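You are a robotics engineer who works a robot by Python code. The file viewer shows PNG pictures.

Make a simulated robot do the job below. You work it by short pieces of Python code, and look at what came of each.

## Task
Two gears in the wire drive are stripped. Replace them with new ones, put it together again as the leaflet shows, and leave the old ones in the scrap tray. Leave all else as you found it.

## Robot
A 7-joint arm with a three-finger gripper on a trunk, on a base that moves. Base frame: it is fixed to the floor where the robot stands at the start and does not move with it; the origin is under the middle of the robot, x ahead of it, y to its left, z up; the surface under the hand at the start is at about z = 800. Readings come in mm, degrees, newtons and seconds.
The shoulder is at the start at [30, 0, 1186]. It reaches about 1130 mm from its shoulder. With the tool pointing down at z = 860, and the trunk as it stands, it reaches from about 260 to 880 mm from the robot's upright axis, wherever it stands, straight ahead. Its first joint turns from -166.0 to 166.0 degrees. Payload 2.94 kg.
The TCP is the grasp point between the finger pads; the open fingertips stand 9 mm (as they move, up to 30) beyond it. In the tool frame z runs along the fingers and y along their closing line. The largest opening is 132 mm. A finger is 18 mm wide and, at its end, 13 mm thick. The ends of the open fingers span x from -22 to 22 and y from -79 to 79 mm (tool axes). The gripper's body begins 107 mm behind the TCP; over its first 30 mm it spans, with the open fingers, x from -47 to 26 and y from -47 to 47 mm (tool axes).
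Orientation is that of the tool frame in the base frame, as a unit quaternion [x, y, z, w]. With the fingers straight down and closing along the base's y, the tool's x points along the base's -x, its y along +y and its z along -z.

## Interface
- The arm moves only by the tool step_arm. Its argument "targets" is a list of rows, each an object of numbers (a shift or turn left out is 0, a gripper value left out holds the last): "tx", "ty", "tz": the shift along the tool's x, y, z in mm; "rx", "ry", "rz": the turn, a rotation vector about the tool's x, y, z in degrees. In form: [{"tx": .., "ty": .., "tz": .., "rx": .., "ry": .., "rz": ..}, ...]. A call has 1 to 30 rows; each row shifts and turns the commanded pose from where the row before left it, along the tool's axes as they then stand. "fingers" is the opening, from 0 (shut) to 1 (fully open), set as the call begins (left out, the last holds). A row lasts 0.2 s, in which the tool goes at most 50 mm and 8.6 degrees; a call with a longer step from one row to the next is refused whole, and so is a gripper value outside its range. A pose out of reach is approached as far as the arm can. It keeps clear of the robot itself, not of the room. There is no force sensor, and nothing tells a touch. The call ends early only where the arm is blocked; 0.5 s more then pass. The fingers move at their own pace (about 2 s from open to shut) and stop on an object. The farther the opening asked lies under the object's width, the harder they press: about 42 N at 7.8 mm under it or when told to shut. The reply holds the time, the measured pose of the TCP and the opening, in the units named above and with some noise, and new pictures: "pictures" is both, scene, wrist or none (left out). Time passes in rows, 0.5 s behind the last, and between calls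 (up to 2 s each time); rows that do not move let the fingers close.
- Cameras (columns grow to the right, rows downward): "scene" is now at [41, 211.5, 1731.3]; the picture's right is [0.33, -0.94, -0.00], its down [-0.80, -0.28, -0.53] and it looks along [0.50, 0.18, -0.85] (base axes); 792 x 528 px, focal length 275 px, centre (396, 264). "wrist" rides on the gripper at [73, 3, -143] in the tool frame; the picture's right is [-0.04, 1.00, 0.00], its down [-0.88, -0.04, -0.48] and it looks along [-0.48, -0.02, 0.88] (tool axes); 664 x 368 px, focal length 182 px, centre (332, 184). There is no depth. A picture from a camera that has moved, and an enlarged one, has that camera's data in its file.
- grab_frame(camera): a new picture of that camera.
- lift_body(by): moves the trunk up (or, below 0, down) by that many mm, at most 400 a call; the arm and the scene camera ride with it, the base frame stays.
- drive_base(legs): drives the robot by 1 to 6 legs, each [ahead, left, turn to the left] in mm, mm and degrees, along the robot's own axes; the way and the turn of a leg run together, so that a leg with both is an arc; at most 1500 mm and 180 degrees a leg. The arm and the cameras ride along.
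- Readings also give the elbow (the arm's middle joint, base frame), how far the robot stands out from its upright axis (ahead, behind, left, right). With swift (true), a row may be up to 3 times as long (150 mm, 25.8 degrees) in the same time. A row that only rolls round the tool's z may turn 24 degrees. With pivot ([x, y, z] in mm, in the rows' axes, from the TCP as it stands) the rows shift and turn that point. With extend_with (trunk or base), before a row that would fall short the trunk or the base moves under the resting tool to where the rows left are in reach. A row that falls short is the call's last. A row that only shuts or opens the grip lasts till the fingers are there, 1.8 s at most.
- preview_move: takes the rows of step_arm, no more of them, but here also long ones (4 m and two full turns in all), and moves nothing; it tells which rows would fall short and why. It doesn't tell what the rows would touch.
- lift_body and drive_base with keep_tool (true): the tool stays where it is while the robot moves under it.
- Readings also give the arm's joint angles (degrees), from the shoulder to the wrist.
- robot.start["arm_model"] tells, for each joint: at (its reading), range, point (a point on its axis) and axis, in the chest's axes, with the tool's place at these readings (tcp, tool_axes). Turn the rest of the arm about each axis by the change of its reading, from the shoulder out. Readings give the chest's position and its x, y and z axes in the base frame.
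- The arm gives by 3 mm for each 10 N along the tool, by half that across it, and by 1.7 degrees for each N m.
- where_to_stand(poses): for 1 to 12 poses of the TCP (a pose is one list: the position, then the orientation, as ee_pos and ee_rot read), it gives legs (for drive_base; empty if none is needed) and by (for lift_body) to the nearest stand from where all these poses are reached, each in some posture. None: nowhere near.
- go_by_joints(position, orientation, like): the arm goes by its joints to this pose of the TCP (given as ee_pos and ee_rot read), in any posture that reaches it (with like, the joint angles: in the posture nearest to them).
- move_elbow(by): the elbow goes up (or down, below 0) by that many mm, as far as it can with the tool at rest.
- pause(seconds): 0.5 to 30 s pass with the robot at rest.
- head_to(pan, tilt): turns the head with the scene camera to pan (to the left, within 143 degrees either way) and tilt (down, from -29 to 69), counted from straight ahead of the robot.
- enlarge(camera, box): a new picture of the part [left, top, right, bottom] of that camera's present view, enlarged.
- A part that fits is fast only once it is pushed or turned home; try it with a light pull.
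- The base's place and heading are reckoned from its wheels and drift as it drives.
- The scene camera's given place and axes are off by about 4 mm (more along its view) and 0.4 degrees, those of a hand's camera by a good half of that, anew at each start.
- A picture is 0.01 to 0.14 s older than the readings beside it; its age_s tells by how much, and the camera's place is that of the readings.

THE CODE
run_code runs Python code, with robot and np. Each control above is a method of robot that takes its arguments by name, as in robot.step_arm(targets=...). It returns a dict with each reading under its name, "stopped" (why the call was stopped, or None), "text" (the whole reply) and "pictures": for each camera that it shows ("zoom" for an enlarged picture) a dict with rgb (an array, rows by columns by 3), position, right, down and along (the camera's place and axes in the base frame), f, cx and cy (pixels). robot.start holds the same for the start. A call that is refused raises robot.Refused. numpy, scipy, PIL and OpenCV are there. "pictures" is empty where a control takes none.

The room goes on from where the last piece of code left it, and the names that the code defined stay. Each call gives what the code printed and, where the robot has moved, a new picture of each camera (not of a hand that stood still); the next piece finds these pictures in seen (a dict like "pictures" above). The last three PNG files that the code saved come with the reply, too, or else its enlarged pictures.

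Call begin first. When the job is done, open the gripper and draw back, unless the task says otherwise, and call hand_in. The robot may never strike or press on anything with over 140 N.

Request:
begin()

```text
The code runs in /workdir/runs/start0.
clock: 0.0
ee_pos: [421.4, -277.9, 1119.3]
ee_rot: [0.0, 1.0, 0.0, -0.001]
width: 131.9
joint angles: [35.5, 0.1, 21.3, 105.3, 0.1, 53.2, -35.5]
elbow: [128.2, -71.3, 1604.8]
trunk travel left (down, up): [-250.0, 290.0]
robot x, y, heading: [1.5, -0.5, 0.1]
stands out: [487.0, 270.0, 296.0, 366.0]
chest position: [3.2, -0.8, 1185.1]
chest axes: [[1.0, 0.0, -0.003], [0.0, 1.0, 0.0008], [0.003, -0.0008, 1.0]]
head pan, tilt: [19.3, 57.9]
at 0 s; pictures: scene, wrist
```

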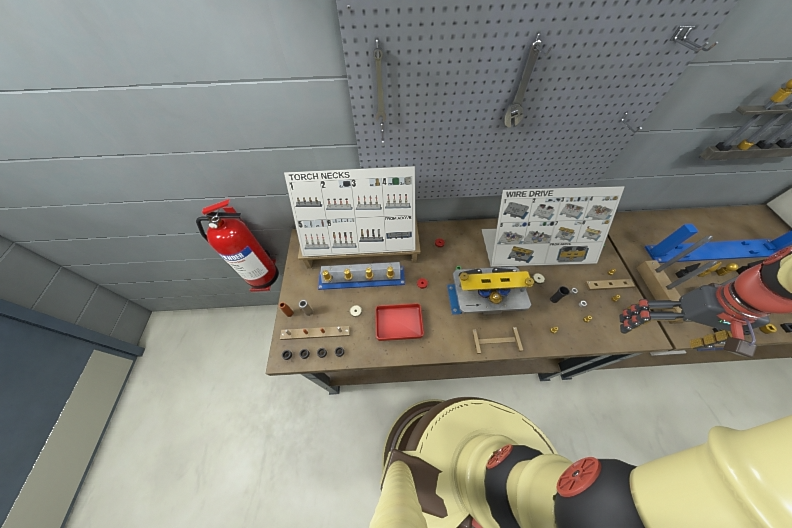

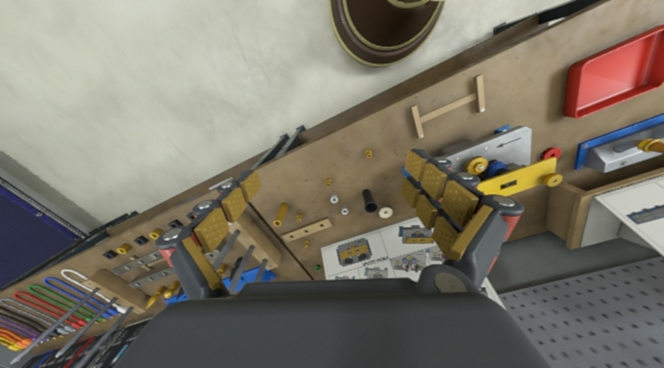

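```python
from PIL import Image
import cv2
def save(p,name):
    Image.fromarray(np.asarray(p['rgb']).astype('uint8')).save(name)
r=robot.enlarge(camera='scene',box=[485,180,635,280]); save(r['pictures']['zoom'],'a.png'); print(r['pictures']['zoom']['rgb'].shape)
r=robot.enlarge(camera='scene',box=[430,245,580,345]); save(r['pictures']['zoom'],'b.png')
r=robot.enlarge(camera='scene',box=[260,160,680,400]); save(r['pictures']['zoom'],'c.png')
print(robot.start.keys()); print(robot.start['arm_model'])
print({k:v for k,v in r['pictures']['zoom'].items() if k!='rgb'})
```

```text
(528, 792, 3)
dict_keys(['stopped', 'text', 'clock', 'ee_pos', 'ee_rot', 'width', 'joint angles', 'elbow', 'trunk travel left (down, up)', 'robot x, y, heading', 'stands out', 'chest position', 'chest axes', 'head pan, tilt', 'pictures', 'arm_model'])
{'at': [35.49, 0.15, 21.26, 105.26, 0.08, 53.24, -35.54], 'range': [[-164.0, 164.0], [-84.0, 118.0], [-26.0, 95.0], [2.0, 147.0], [-164.0, 164.0], [-115.0, 115.0], [-172.0, 172.0]], 'point': [[26.9, 0.8, -176.8], [26.4, 1.0, 1.2], [26.2, 0.8, 224.8], [123.6, -68.9, 418.1], [230.2, -144.9, 372.9], [414.0, -275.7, 206.0], [414.4, -275.8, 136.0]], 'axis': [[0.003, -0.0008, -1.0], [0.5806, 0.8142, 0.0011], [0.5806, 0.8142, 0.0011], [0.5806, 0.8142, 0.0011], [0.6549, -0.4662, -0.5948], [0.5813, 0.8137, 0.0022], [0.005, -0.0008, -1.0]], 'slides': [False, False, False, False, False, False, False], 'tcp': [415.3, -276.0, -62.0], 'tool_axes': [[-1.0, 0.0, -0.005], [0.0, 1.0, -0.0008], [0.005, -0.0008, -1.0]]}
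{'position': array([  41. ,  211.5, 1731.3]), 'right': array([ 0.3298, -0.944 , -0.0018]), 'down': array([-0.801 , -0.2789, -0.5298]), 'along': array([ 0.4996,  0.1761, -0.8481]), 'f': 517.9, 'cx': 256.5, 'cy': 233.8, 'age_s': 0.113}
at 0 s; pictures: a.png, b.png, c.png
```

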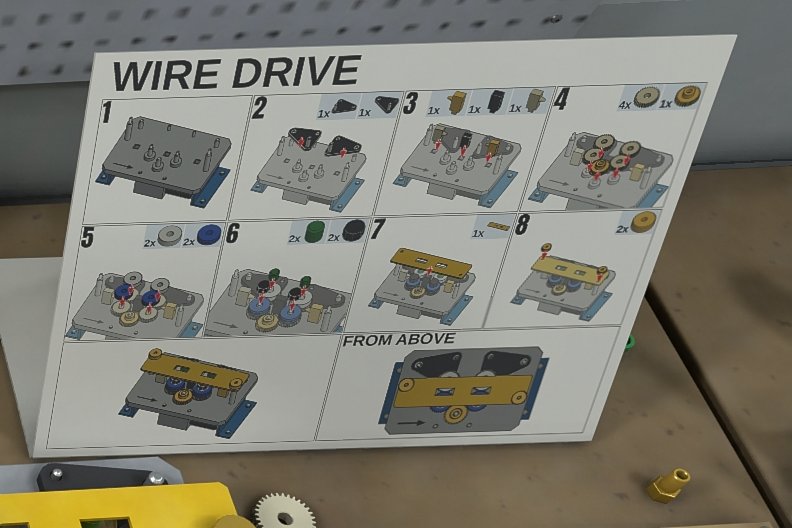

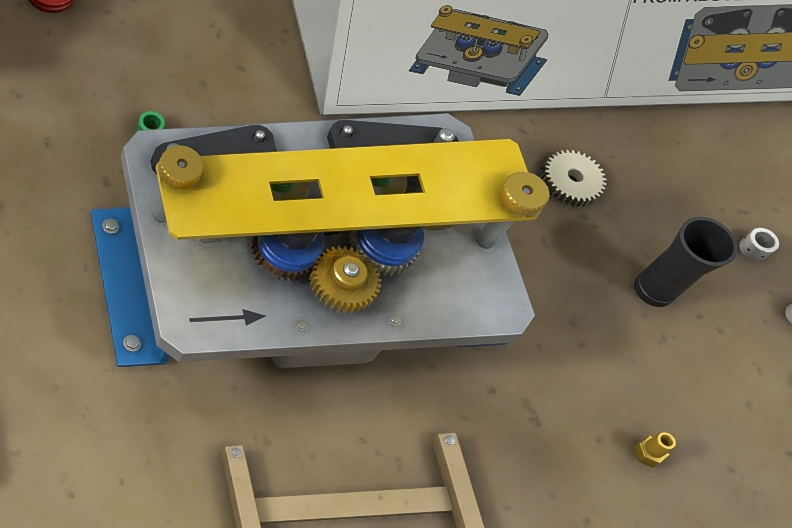

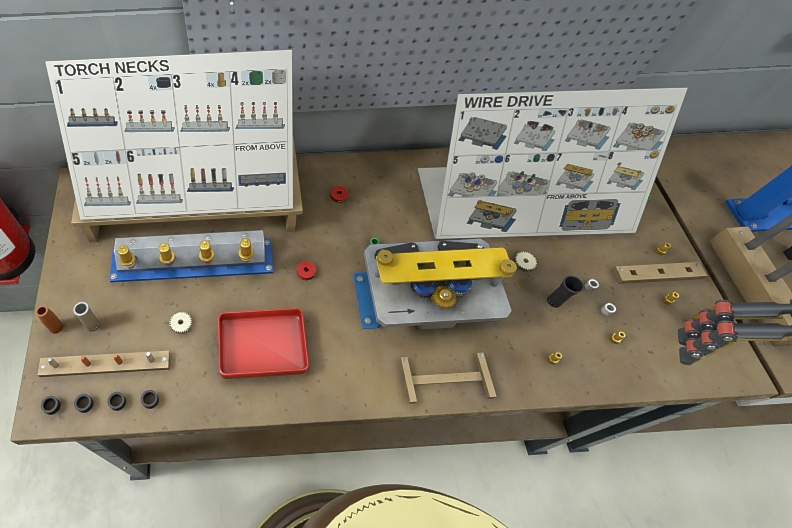

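```python
def zoom(box,name,cam='scene'):
    r=robot.enlarge(camera=cam,box=box); p=r['pictures']['zoom']; save(p,name); return p
p=zoom([500,193,566,237],'a.png')
p=zoom([555,190,621,234],'b.png')
p=zoom([495,218,561,262],'c.png')
```

```text
at 0 s; pictures: a.png, b.png, c.png
```

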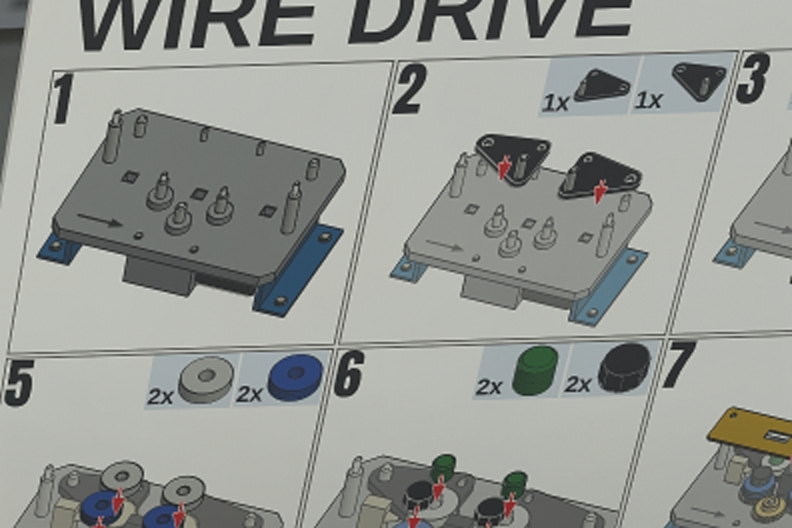

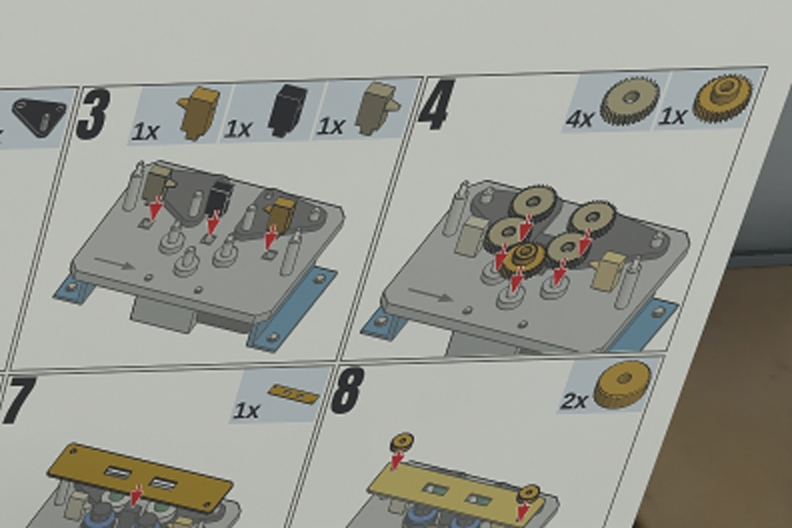

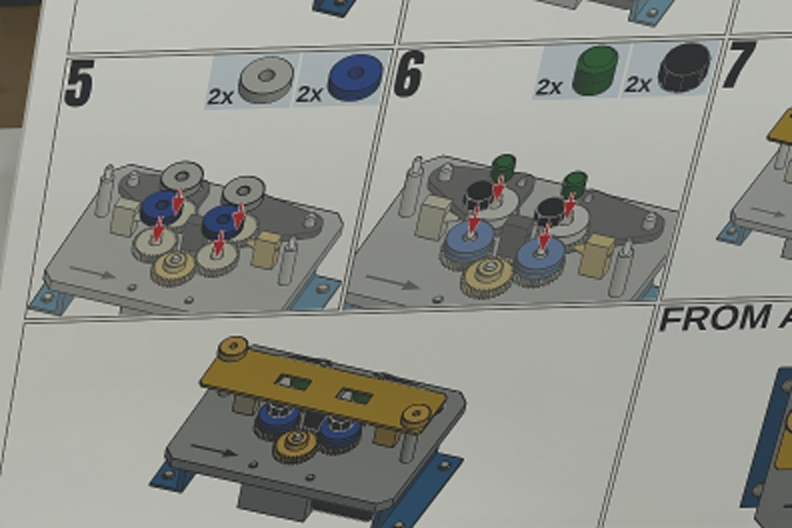

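```python
p=zoom([455,258,545,318],'a.png')
p=zoom([265,270,445,390],'b.png')
p=zoom([520,250,670,350],'c.png')
```

```text
at 0 s; pictures: a.png, b.png, c.png
```

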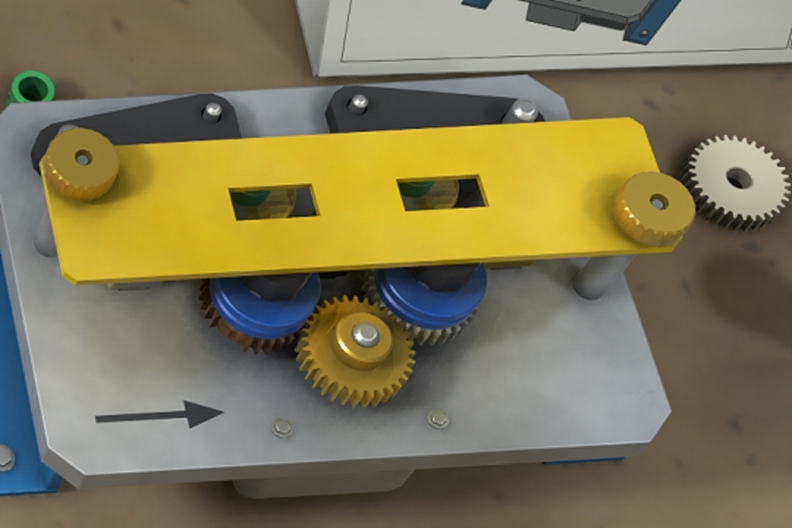

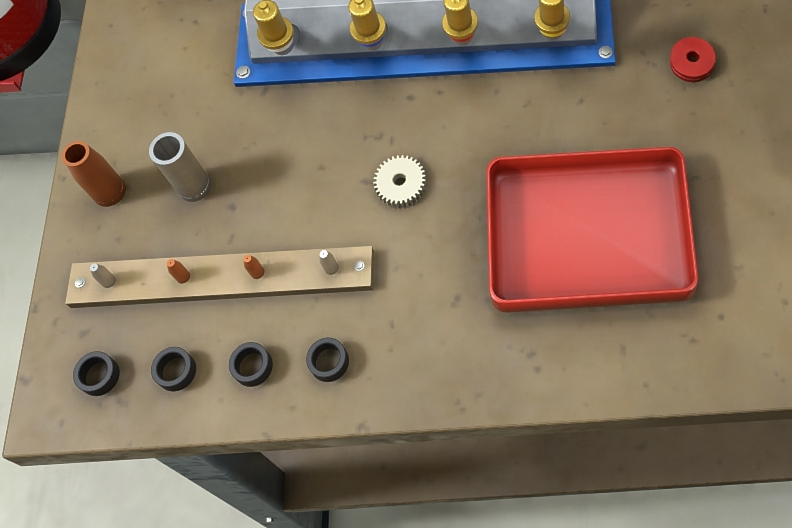

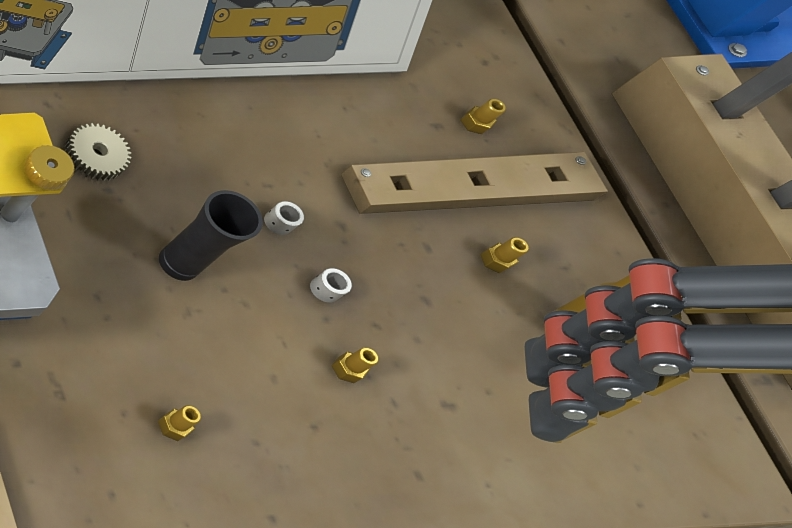

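```python
from scipy.spatial.transform import Rotation as Rot
np.set_printoptions(precision=1,suppress=True)
def ray(p,u,v):
    d=np.array(p['along'])+np.array(p['right'])*(u-p['cx'])/p['f']+np.array(p['down'])*(v-p['cy'])/p['f']
    return np.array(p['position'],float),d/np.linalg.norm(d)
def onz(p,u,v,z):
    o,d=ray(p,u,v); return o+d*(z-o[2])/d[2]
def proj(p,X):
    X=np.asarray(X,float)-np.array(p['position']); M=np.array([p['right'],p['down'],p['along']]).T
    q=np.linalg.solve(M,X.T).T
    return np.stack([p['cx']+p['f']*q[...,0]/q[...,2],p['cy']+p['f']*q[...,1]/q[...,2]],-1)
def tri(obs):
    A=np.zeros((3,3));b=np.zeros(3)
    for p,u,v in obs:
        o,d=ray(p,u,v); P=np.eye(3)-np.outer(d,d); A+=P;b+=P@o
    X=np.linalg.solve(A,b)
    return X,[float(np.round(np.linalg.norm(proj(p,X)-[u,v]),1)) for p,u,v in obs]
S0=robot.start['pictures']['scene'];W0=robot.start['pictures']['wrist']
for n,(u,v,z) in dict(tabFL=(267,374,800),tabFR=(670,351,800),tabBL=(298,227,800),gearL=(356,311,808),gearR=(539,278,808),tray=(400,322,800),rackL=(477,342,810),rackR=(518,339,810),nutL=(464,276,880),nutR=(530,281,880),pin=(496,296,850),black=(559,296,800),leafBL=(491,266,800),leafBR=(597,264,800)).items():
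    print(n,onz(S0,u,v,z))
print(tri([(S0,539,278),(W0,385,212)]))
print(tri([(S0,530,281),(W0,447,164)]))
print(tri([(S0,464,276),(W0,554,180)]))
print(tri([(S0,496,296),(W0,478,166)]))
print(tri([(S0,554.5,329),(W0,369,154)]))
```

```text
tabFL [ 62.1 657.8 800. ]
tabFR [ 567.1 -569.8  800. ]
tabBL [628.8 872.  800. ]
gearL [350.4 473.  808. ]
gearR [ 705.5 -135.8  808. ]
tray [366.3 311.9 800. ]
rackL [381.7  44.2 810. ]
rackR [437.3 -84.6 810. ]
nutL [574.5 143.4 880. ]
nutR [630.8 -79.7 880. ]
pin [550.5  17.9 850. ]
black [ 656.5 -214.4  800. ]
leafBL [704.9  45.  800. ]
leafBR [ 853.3 -352.7  800. ]
(array([ 692.3, -129.7,  822.8]), [0.5, 0.7])
(array([524.7, -53.3, 962.3]), [13.4, 22.1])
(array([530.3, 148.9, 948.9]), [0.3, 0.4])
(array([516. ,  29.9, 904.8]), [0.7, 1.1])
(array([ 502.5, -189.4,  832.4]), [0.0, 0.0])
at 0 s; pictures: none, as the robot has not moved
```

```python
R0=Rot.from_quat([0,1,0,0])
def Ryaw(y,tilt=0): 
    return Rot.from_euler('z',y,degrees=True)*R0*Rot.from_euler('y',tilt,degrees=True)
ST={'last':robot.start,'p':np.array(robot.start['ee_pos'],float),'R':Rot.from_quat(robot.start['ee_rot'])}
LOG=[]
def meas():
    r=ST['last']; return np.array(r['ee_pos'],float),Rot.from_quat(r['ee_rot'])
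def rows_to(p0,Ra,p1,Rb,step=30,astep=7):
    rv=(Ra.inv()*Rb).as_rotvec()
    n=int(max(1,np.ceil(np.linalg.norm(p1-p0)/step),np.ceil(np.degrees(np.linalg.norm(rv))/astep)))
    rows=[];Rc=Ra
    for i in range(n):
        t=Rc.inv().apply((p1-p0)/n); r=np.degrees(rv/n)
        rows.append(dict(tx=float(t[0]),ty=float(t[1]),tz=float(t[2]),rx=float(r[0]),ry=float(r[1]),rz=float(r[2])))
        Rc=Rc*Rot.from_rotvec(rv/n)
    return rows
def send(rows,**kw):
    r=robot.step_arm(targets=rows,**kw); ST['last']=r; LOG.append((r['clock'],r['ee_pos'],r['ee_rot'],r['width']))
    return r
def goto(p,R=None,step=30,astep=7,fingers=None,quiet=False,pad=0):
    p=np.array(p,float); R=ST['R'] if R is None else R
    rows=rows_to(ST['p'],ST['R'],p,R,step,astep)+[dict(tx=0.0)]*pad
    for i in range(0,len(rows),30):
        kw={} if fingers is None else {'fingers':float(fingers)}
        r=send(rows[i:i+30],**kw)
        if r['stopped']:
            print('STOPPED',r['stopped'],r['text']); ST['p'],ST['R']=meas(); return r
    ST['p'],ST['R']=p,R
    mp,mR=meas()
    if not quiet: print('at',mp,'err',mp-p,'rot err',np.round(np.degrees((mR*R.inv()).as_rotvec()),2),'w',r['width'])
    return r
r=goto([450,0,1110],Ryaw(22))
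print(r['text'])
```

```text
at [ 449.3    1.2 1112. ] err [-0.7  1.2  2. ] rot err [-0.1 -0.2  0. ] w 131.9
clock: 3.2
ee_pos: [449.3, 1.2, 1112.0]
ee_rot: [-0.191, 0.981, -0.001, 0.002]
width: 131.9
joint angles: [0.0, -7.8, 23.3, 113.8, -0.1, 50.4, -22.1]
elbow: [97.3, -1.2, 1611.6]
joints allow a turn about the tool's z of: [190.0, -150.0]
trunk travel left (down, up): [-250.0, 290.0]
robot x, y, heading: [1.5, -0.5, 0.1]
stands out: [500.0, 270.0, 299.0, 270.0]
chest position: [3.4, 0.6, 1184.3]
chest axes: [[1.0, 0.0001, -0.0028], [-0.0001, 1.0, -0.0009], [0.0028, 0.0009, 1.0]]
head pan, tilt: [19.3, 57.9]
at 3 s; pictures: scene, wrist
```

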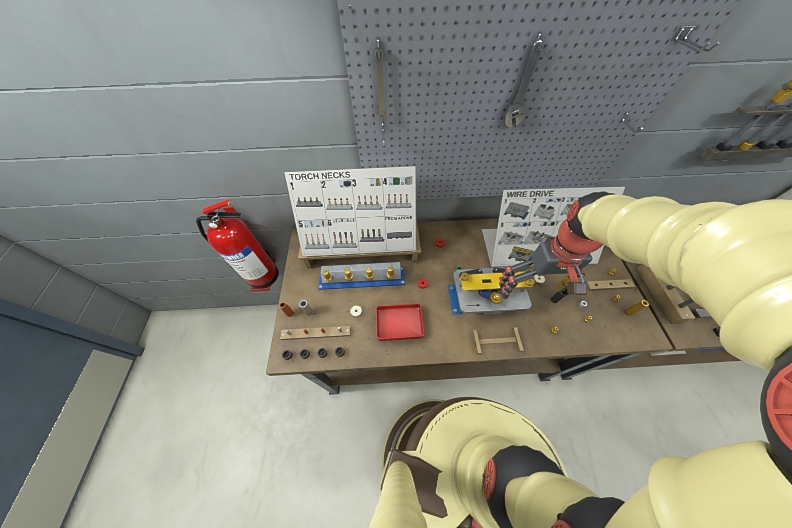

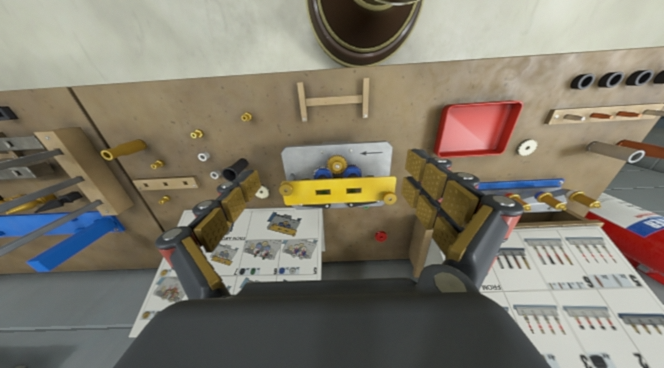

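```python
V={}
def wz(box,name,key=None):
    r=robot.enlarge(camera='wrist',box=box); p=r['pictures']['zoom']; 
    p=dict(p); p['ee']=meas()
    if name: save(p,name)
    if key: V[key]=p
    return p
p=wz([270,135,410,213],'a.png','v1'); print(p['rgb'].shape,{k:v for k,v in p.items() if k!='rgb'})
p=zoom([490,225,610,305],'b.png')
p=wz([150,110,530,320],'c.png')
```

```text
(368, 664, 3) {'position': array([ 381.5,  -23.5, 1256.8]), 'right': array([-0.3,  0.9, -0. ]), 'down': array([0.8, 0.3, 0.5]), 'along': array([ 0.5,  0.2, -0.9]), 'f': 859.9, 'cx': 294.3, 'cy': 231.2, 'age_s': 0.121, 'ee': (array([ 449.3,    1.2, 1112. ]), Rotation.from_matrix(array([[-0.9, -0.4,  0. ],
                            [-0.4,  0.9, -0. ],
                            [-0. , -0. , -1. ]])))}
at 3 s; pictures: a.png, b.png, c.png
```

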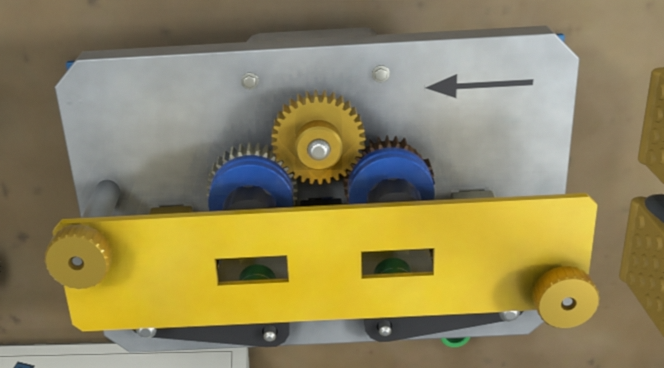

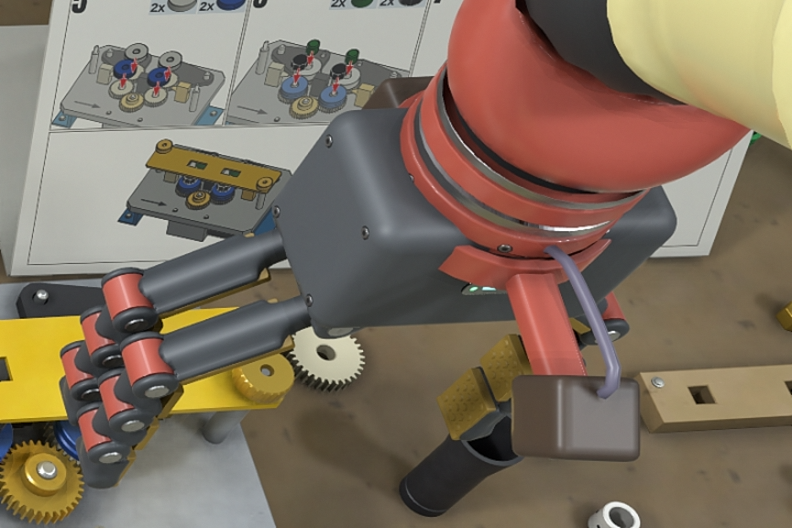

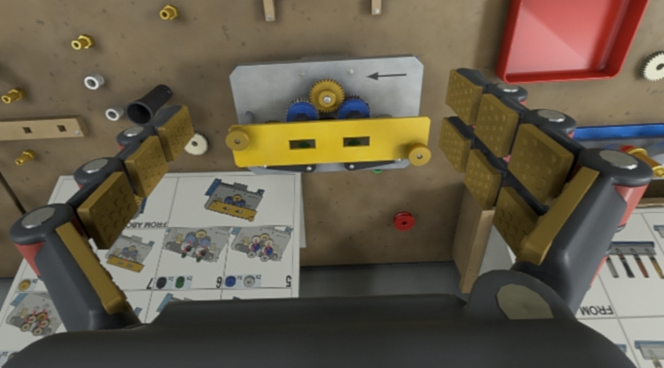

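```python
import time
t=time.time(); r=robot.grab_frame(camera='wrist'); print(time.time()-t, r.keys()); print(r['text'])
t=time.time(); p=wz([270,135,410,213],None); print(time.time()-t)
A=[];
for i in range(8):
    r=robot.pause(seconds=0.5); A.append(list(r['ee_pos'])+list(r['ee_rot'])+[r['width']])
ST['last']=r
with np.printoptions(precision=4): print(np.array(A))
with np.printoptions(precision=5): print({k:v for k,v in p.items() if k not in('rgb','ee')})
```

```text
1.2433788776397705 dict_keys(['stopped', 'text', 'taken', 'pictures'])
taken
0.8445100784301758
[[ 449.6      1.3   1111.7     -0.191    0.981   -0.001    0.002  131.9  ]
 [ 449.6      1.3   1111.7     -0.191    0.981   -0.001    0.002  131.9  ]
 [ 449.6      1.3   1111.7     -0.191    0.981   -0.001    0.002  131.9  ]
 [ 449.6      1.3   1111.7     -0.191    0.981   -0.001    0.002  131.9  ]
 [ 449.6      1.3   1111.7     -0.191    0.981   -0.001    0.002  131.9  ]
 [ 449.6      1.3   1111.7     -0.191    0.981   -0.001    0.002  131.9  ]
 [ 449.6      1.3   1111.7     -0.191    0.981   -0.001    0.002  131.9  ]
 [ 449.6      1.3   1111.7     -0.191    0.981   -0.001    0.002  131.9  ]]
{'position': array([ 381.5,  -23.5, 1256.8]), 'right': array([-0.3369,  0.9415, -0.0026]), 'down': array([0.8266, 0.2972, 0.4779]), 'along': array([ 0.4507,  0.1588, -0.8784]), 'f': 859.9, 'cx': 294.3, 'cy': 231.2, 'age_s': 0.121}
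at 7 s; pictures: scene, wrist, 017_zoom.png
```

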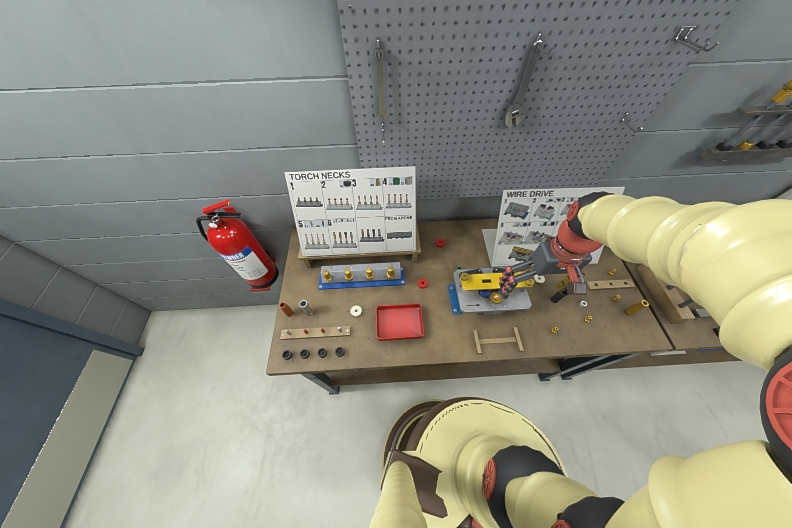

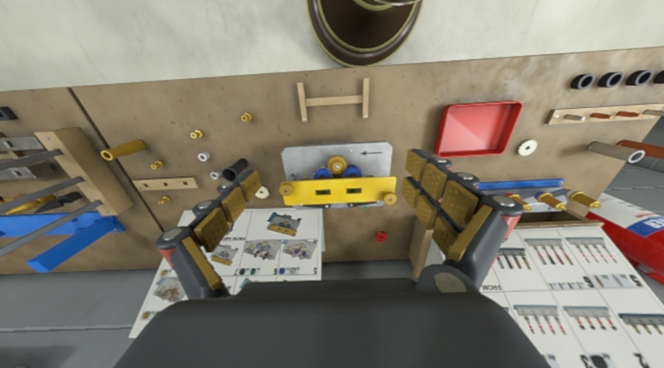

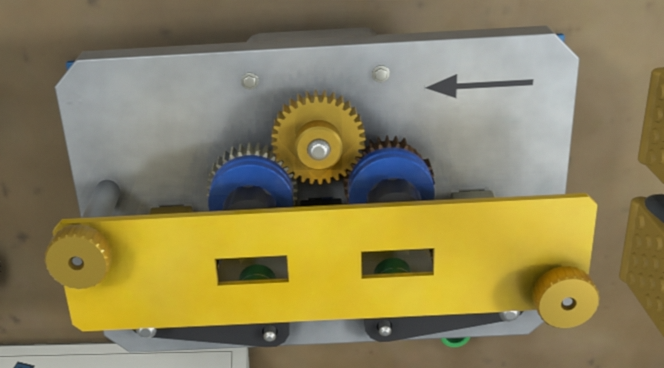

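```python
def wcam(ee=None):
    # nominal wrist camera from tool pose
    p,R=meas() if ee is None else ee
    return dict(position=p+R.apply(CAM['t']),right=R.apply(CAM['R'][:,0]),down=R.apply(CAM['R'][:,1]),along=R.apply(CAM['R'][:,2]),f=W0['f'],cx=W0['cx'],cy=W0['cy'])
p0=np.array(robot.start['ee_pos']);Rs=Rot.from_quat(robot.start['ee_rot'])
CAM=dict(t=Rs.inv().apply(W0['position']-p0),R=Rs.inv().as_matrix()@np.array([W0['right'],W0['down'],W0['along']]).T)
with np.printoptions(precision=4): print(CAM,W0['f'],W0['cx'],W0['cy'])
def look(X,rad,name=None,key=None,minw=110):
    c=wcam(); uv=proj(c,X); d=np.dot(np.array(X)-c['position'],c['along'])
    h=rad*c['f']/d; w=max(h*664/368,minw/2); w=min(w,331); h=w*368/664
    u=np.clip(uv[0],w,664-w); v=np.clip(uv[1],h,368-h)
    return wz([int(round(u-w)),int(round(v-h)),int(round(u+w)),int(round(v+h))],name,key)
def sheet(ps,name,cols=2):
    ims=[np.asarray(p['rgb'] if isinstance(p,dict) else p).astype('uint8') for p in ps]
    H=max(i.shape[0] for i in ims);W=max(i.shape[1] for i in ims)
    rows=(len(ims)+cols-1)//cols; out=np.zeros((rows*H,cols*W,3),'uint8')
    for k,i in enumerate(ims): out[(k//cols)*H:(k//cols)*H+i.shape[0],(k%cols)*W:(k%cols)*W+i.shape[1]]=i
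    Image.fromarray(out).save(name)
C=np.array([530,35,915.])
ps=[]
for k,(pos,yaw) in enumerate([([500,25,1040],22),([530,20,1040],80),([560,30,1040],140),([530,60,1040],-40),([560,50,1040],-100),([570,45,1040],-158)]):
    goto(pos,Ryaw(yaw),astep=8); ST['last']=robot.pause(seconds=0.5)
    ps.append(look(C,95,None,f'c{k}'))
sheet(ps,'a.png')
```

```text
{'t': array([  71.5873,    3.8   , -143.5571]), 'R': array([[-0.0429, -0.878 , -0.4767],
       [ 0.9991, -0.0377, -0.0205],
       [-0.0001, -0.4772,  0.8787]])} 182.3 332.0 184.0
at [ 504.8   27.1 1040.6] err [4.8 2.1 0.6] rot err [-0.1 -0.1  0. ] w 131.9
at [ 531.2   21.3 1042.4] err [1.2 1.3 2.4] rot err [-0.  -0.2  0. ] w 131.9
at [ 559.9   31.7 1043.3] err [-0.1  1.7  3.3] rot err [-0.1  0.1  0. ] w 131.9
at [ 527.6   60.7 1041.9] err [-2.4  0.7  1.9] rot err [-0.3 -0.1 -0.1] w 131.9
at [ 560.2   51.2 1040.7] err [0.2 1.2 0.7] rot err [ 0.1  0.2 -0.4] w 131.9
at [ 568.5   46.2 1042.1] err [-1.5  1.2  2.1] rot err [ 0.1  0.  -0.2] w 131.9
at 26 s; pictures: scene, wrist, a.png
```

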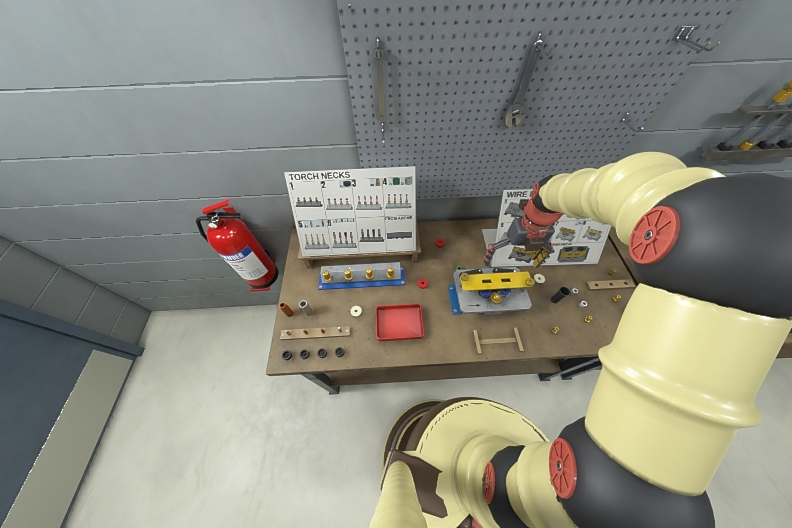

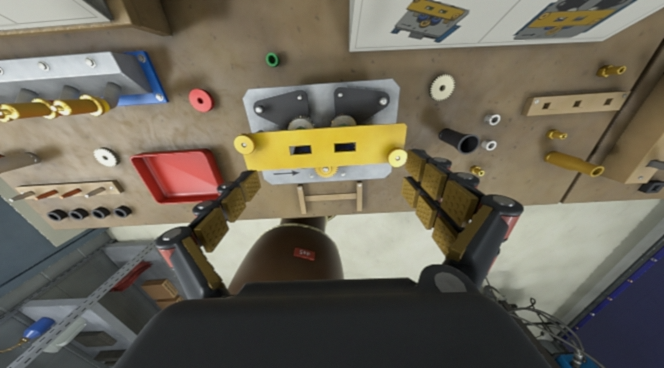

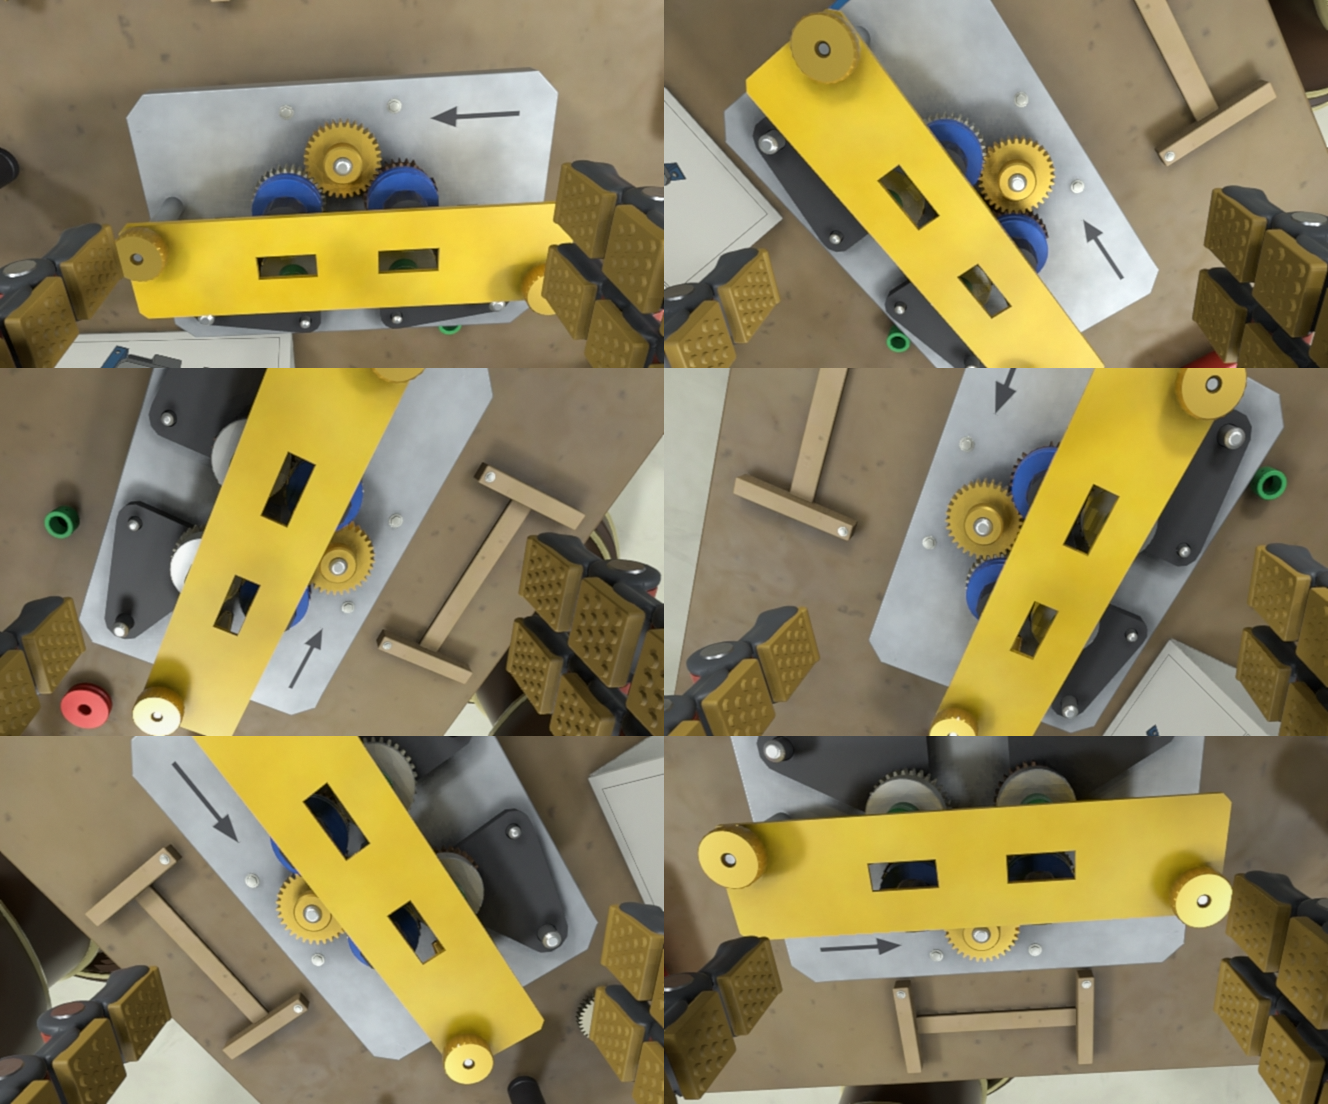

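```python
OBS={
'c0':dict(pin=(342,166),sA=(287,111),sB=(395,105),atip=(432,118),atail=(519,113),nutR=(136,258),Ri=(305,323),Li=(397,319)),
'c1':dict(pin=(353,183),sA=(357,100),sB=(413,186),atip=(420,220),atail=(458,278),nutR=(158,49),Ri=(171,239),Ro=(104,143),Li=(236,308),rkR=(504,156)),
'c2':dict(pin=(338,198),sA=(396,153),sB=(348,239),atip=(321,261),atail=(291,319),nutL=(157,348),Ri=(167,51),Li=(134,156),Lo=(121,262),rkR=(489,109),rkL=(387,278)),
'c3':dict(pin=(318,158),sB=(302,74),sA=(264,174),atip=(332,45),nutL=(549,16),Lo=(569,70),Li=(520,183),Ri=(468,268),Ro=(406,342),rkR=(178,163)),
'c4':dict(pin=(312,178),sB=(252,144),sA=(318,224),atip=(237,106),atail=(174,27),nutR=(468,327),Ri=(514,95),Ro=(551,203),rkL=(164,123),rkR=(299,272)),
'c5':dict(pin=(317,199),sB=(272,219),sA=(371,214),atip=(236,209),atail=(157,213),nutL=(64,123),nutR=(538,164),Lo=(108,15),rkL=(237,258),rkR=(422,248)),
'v1':dict(pin=(319,150),sA=(250,80),sB=(382,73),atip=(426,88),atail=(533,82),nutR=(76,262),nutL=(568,303),Ri=(269,335),Li=(385,329))}
for k in OBS:
    p=V[k]; e,R=p['ee']
    with np.printoptions(precision=3): print(k,R.inv().apply(p['position']-e),R.inv().apply(p['along']),R.inv().apply(p['right']),p['f'],p['cx'],p['cy'])
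from scipy.optimize import least_squares
DEL=np.zeros(6)
def corr(p,d=None):
    d=DEL if d is None else d
    M=np.array([p['right'],p['down'],p['along']],float).T
    q=dict(p); q['position']=np.array(p['position'])+M@d[:3]; M2=M@Rot.from_rotvec(np.radians(d[3:6])).as_matrix()
    q['right'],q['down'],q['along']=M2.T
    return q
names=sorted({n for k in OBS for n in OBS[k]})
X0={n:tri([(V[k],*OBS[k][n]) for k in OBS if n in OBS[k]]) for n in names}
for n in names: print(n,X0[n])
def res(x):
    d=x[:6];X=x[6:].reshape(-1,3);o=[]
    for k in OBS:
        c=corr(V[k],d)
        for n,uv in OBS[k].items(): o+=list(proj(c,X[names.index(n)])-uv)
    return np.array(o+list(d[:3]/3*0.7)+list(d[3:]/0.3*0.7))
s=least_squares(res,np.r_[np.zeros(6),np.concatenate([X0[n][0] for n in names])])
with np.printoptions(precision=2): print(s.x[:6],np.std(s.fun))
for i,n in enumerate(names): print(n,s.x[6+3*i:9+3*i])
i=0
for k in OBS:
    m=len(OBS[k])*2; print(k,s.fun[i:i+m].reshape(-1,2).mean(0),s.fun[i:i+m].std()); i+=m
```

```text
c0 [  73.459    3.44  -142.971] [-0.474 -0.021  0.88 ] [-0.042  0.999  0.001] 545.3 335.0 266.3
c1 [  74.372    3.496 -143.821] [-0.477 -0.02   0.879] [-0.043  0.999 -0.001] 537.9 324.6 290.2
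c2 [  73.664    2.655 -142.282] [-0.474 -0.019  0.88 ] [-0.043  0.999 -0.001] 549.8 298.8 271.5
c3 [  70.091    5.245 -143.245] [-0.476 -0.021  0.879] [-0.043  0.999  0.001] 542.7 366.2 280.8
c4 [  72.234    3.953 -144.044] [-0.475 -0.02   0.88 ] [-0.044  0.999 -0.   ] 545.2 382.8 272.2
c5 [  73.732    3.547 -143.834] [-0.475 -0.016  0.88 ] [-0.04   0.999 -0.003] 562.9 336.6 244.2
v1 [  71.6      2.146 -145.061] [-0.474 -0.019  0.88 ] [-0.041  0.999  0.   ] 859.9 294.3 231.2
Li (array([609.6, 107.6, 887.2]), [0.9, 1.7, 2.5, 1.5, 0.5])
Lo (array([573.5, 160.7, 895.9]), [2.4, 3.9, 4.4])
Ri (array([633. ,  52.8, 887.2]), [1.6, 1.1, 3.2, 1.3, 3.6, 2.6])
Ro (array([645.5,  -9.3, 893. ]), [1.3, 0.6, 1.7])
atail (array([466. , 123.1, 875.5]), [2.4, 1.0, 2.1, 2.4, 2.3, 1.3])
atip (array([484.9,  78.1, 876.5]), [1.5, 1.5, 3.6, 1.8, 2.8, 2.8, 2.2])
nutL (array([534.5, 156.6, 945.4]), [2.5, 3.1, 4.3, 1.8])
nutR (array([585.4, -47.5, 944.9]), [2.3, 0.7, 2.3, 3.7, 3.7])
pin (array([519.4,  37.4, 904.4]), [2.4, 0.4, 3.7, 1.9, 2.4, 2.9, 2.1])
rkL (array([414.1,  70.3, 814.5]), [2.1, 1.7, 0.7])
rkR (array([492.2, -10.6, 934.3]), [129.0, 94.5, 46.3, 25.7, 55.8])
sA (array([508.7,   0.5, 876.7]), [0.8, 0.7, 3.2, 2.0, 1.2, 2.1, 2.4])
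sB (array([485.3,  56. , 875.8]), [1.6, 0.3, 2.8, 2.2, 1.8, 2.3, 1.6])
[-10.73   0.2   -6.12  -1.19   1.57   1.48] 13.962649025656482
Li [608.9 104.5 906.6]
Lo [574.3 156.7 911.4]
Ri [630.4  51.2 906. ]
Ro [641.1  -9.8 911.5]
atail [470.  121.8 895. ]
atip [487.5  77.8 895.3]
nutL [536.8 154.2 959.7]
nutR [583.  -47.  958.4]
pin [520.1  37.9 920.3]
rkL [424.2  69.7 845.2]
rkR [481.  -11.  918.9]
sA [509.2   2.3 894.8]
sB [487.4  56.4 894.3]
c0 [3.8 0.8] 1.8181845215786994
c1 [-8.6 -9. ] 26.873420103926975
c2 [0.3 7.7] 17.53173158340095
c3 [5.9 0.2] 5.643091228553189
c4 [-0.9  0.9] 5.848214880045998
c5 [-0.7  2.5] 11.725473921333494
v1 [ 0.1 -2.3] 2.3598583740329198
at 26 s; pictures: none, as the robot has not moved
```

```python
OBS['c1']['rkL']=OBS['c1'].pop('rkR')
X0={n:tri([(V[k],*OBS[k][n]) for k in OBS if n in OBS[k]]) for n in names}
keys=list(OBS)
def res(x):
    d=x[:6];dv=x[6:6+6*len(keys)].reshape(-1,6);X=x[6+6*len(keys):].reshape(-1,3);o=[]
    for j,k in enumerate(keys):
        c=corr(corr(V[k],d),np.r_[0,0,0,dv[j,3:]]); c['position']=c['position']+dv[j,:3]
        for n,uv in OBS[k].items(): o+=list((proj(c,X[names.index(n)])-uv)/0.5)
    return np.array(o+list(d[:3]/2)+list(d[3:]/0.25)+list(dv[:,:3].ravel()/1.0)+list(dv[:,3:].ravel()/0.1))
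s=least_squares(res,np.r_[np.zeros(6+6*len(keys)),np.concatenate([X0[n][0] for n in names])])
with np.printoptions(precision=2): 
    print(s.x[:6],np.std(s.fun))
    cmd=dict(c0=([500,25,1040],22),c1=([530,20,1040],80),c2=([560,30,1040],140),c3=([530,60,1040],-40),c4=([560,50,1040],-100),c5=([570,45,1040],-158),v1=([450,0,1110],22))
    for j,k in enumerate(keys):
        e,R=V[k]['ee']; 
        print(k,s.x[6+6*j:12+6*j],' ee-based minus given',e+R.apply([73,3,-143])-V[k]['position'],' cmd-based minus given',np.array(cmd[k][0])+Ryaw(cmd[k][1]).apply([73,3,-143])-V[k]['position'])
P={n:s.x[6+6*len(keys)+3*i:9+6*len(keys)+3*i] for i,n in enumerate(names)}
for n in P: print(n,P[n])
for l in LOG: print(l)
```

```text
[ 0.76 -0.97 -0.52 -0.04  0.05  0.01] 0.7117509520604615
c0 [-0.13  0.16 -0.12  0.05  0.02 -0.12]  ee-based minus given [ 0.59 -0.24  0.03]  cmd-based minus given [-3.51 -2.46 -0.5 ]
c1 [ 0.91  0.08 -0.03 -0.02 -0.04  0.06]  ee-based minus given [ 0.73  1.26 -0.82]  cmd-based minus given [-0.33 -1.27 -2.4 ]
c2 [-0.72  0.23  0.9  -0.01 -0.01  0.04]  ee-based minus given [-0.73  0.16  0.72]  cmd-based minus given [-1.11 -1.72 -2.4 ]
c3 [-0.47  0.17  0.33  0.03  0.07  0.01]  ee-based minus given [-3.67  0.14 -0.25]  cmd-based minus given [-1.29 -0.78 -2.3 ]
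c4 [ 0.11  0.01  0.39 -0.06  0.01  0.05]  ee-based minus given [-0.81  0.92 -1.04]  cmd-based minus given [-1.17 -0.23 -1.9 ]
c5 [ 0.57 -0.51 -0.74 -0.01 -0.06  0.02]  ee-based minus given [-0.88  0.24 -0.83]  cmd-based minus given [ 0.81 -0.14 -3.2 ]
v1 [-0.27 -0.13 -0.74  0.01  0.03 -0.06]  ee-based minus given [-1.61  0.26 -2.07]  cmd-based minus given [-0.31 -1.06 -3.8 ]
Li [609.8 109.1 884. ]
Lo [573.7 161.9 892.7]
Ri [633.6  53.4 884.4]
Ro [647.2  -9.6 890.1]
atail [465.1 123.9 872.7]
atip [484.3  78.6 873.5]
nutL [534.  158.1 942.5]
nutR [586.1 -48.  942.4]
pin [519.1  37.6 901.7]
rkL [413.8  69.8 812.4]
rkR [468.9 -60.3 812.1]
sA [508.3   0.4 873.9]
sB [484.7  56.4 872.9]
(3.2, [449.3, 1.2, 1112.0], [-0.191, 0.981, -0.001, 0.002], 131.9)
(8.9, [504.8, 27.1, 1040.6], [-0.191, 0.981, -0.001, 0.001], 131.9)
(11.6, [531.2, 21.3, 1042.4], [-0.643, 0.766, -0.001, 0.001], 131.9)
(14.9, [559.9, 31.7, 1043.3], [0.94, -0.342, -0.001, 0.001], 131.9)
(20.4, [527.6, 60.7, 1041.9], [0.343, 0.939, -0.002, 0.002], 131.9)
(22.9, [560.2, 51.2, 1040.7], [0.768, 0.64, -0.001, -0.002], 131.9)
(25.5, [568.5, 46.2, 1042.1], [0.982, 0.189, 0.0, -0.001], 131.9)
at 26 s; pictures: none, as the robot has not moved
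```

```python
DEL=s.x[:6].copy()
goto([430,200,1080],Ryaw(22),astep=8)
def grip(w,pad=1):
    r=send([dict(tx=0.0)]*pad,fingers=float(np.clip(w/132,0,1))); return r['width']
FG={}
ps=[];qs=[]
for w in [132,90,60,45,30,15,0]:
    ww=grip(w); ST['last']=robot.pause(seconds=0.7); 
    p=wz([215,110,449,240],None); FG[w]=p; ps.append(p); print(w,ww,ST['last']['width'],meas()[0])
    c=S0; uv=proj(seen['scene'],meas()[0]+[0,0,30])
    q=robot.enlarge(camera='scene',box=[int(uv[0]-54),int(uv[1]-36),int(uv[0]+54),int(uv[1]+36)])['pictures']['zoom']; qs.append(cv2.resize(np.asarray(q['rgb']).astype('uint8'),(528,352)))
sheet(ps,'a.png'); sheet(qs,'b.png',3)
```

```text
at [ 429.5  201.8 1080.2] err [-0.5  1.8  0.2] rot err [-0.2 -0.2  0.1] w 131.9
132 131.9 131.9 [ 429.4  201.9 1080.2]
90 89.6 89.6 [ 429.6  202.  1080.4]
60 59.9 59.9 [ 429.2  201.5 1079.8]
45 44.7 44.7 [ 429.7  201.3 1080.1]
30 29.7 29.7 [ 429.5  201.6 1080. ]
15 14.3 15.0 [ 429.2  201.9 1079.8]
0 0.1 0.1 [ 429.7  201.7 1080.2]
at 42 s; pictures: scene, wrist, a.png, b.png
```

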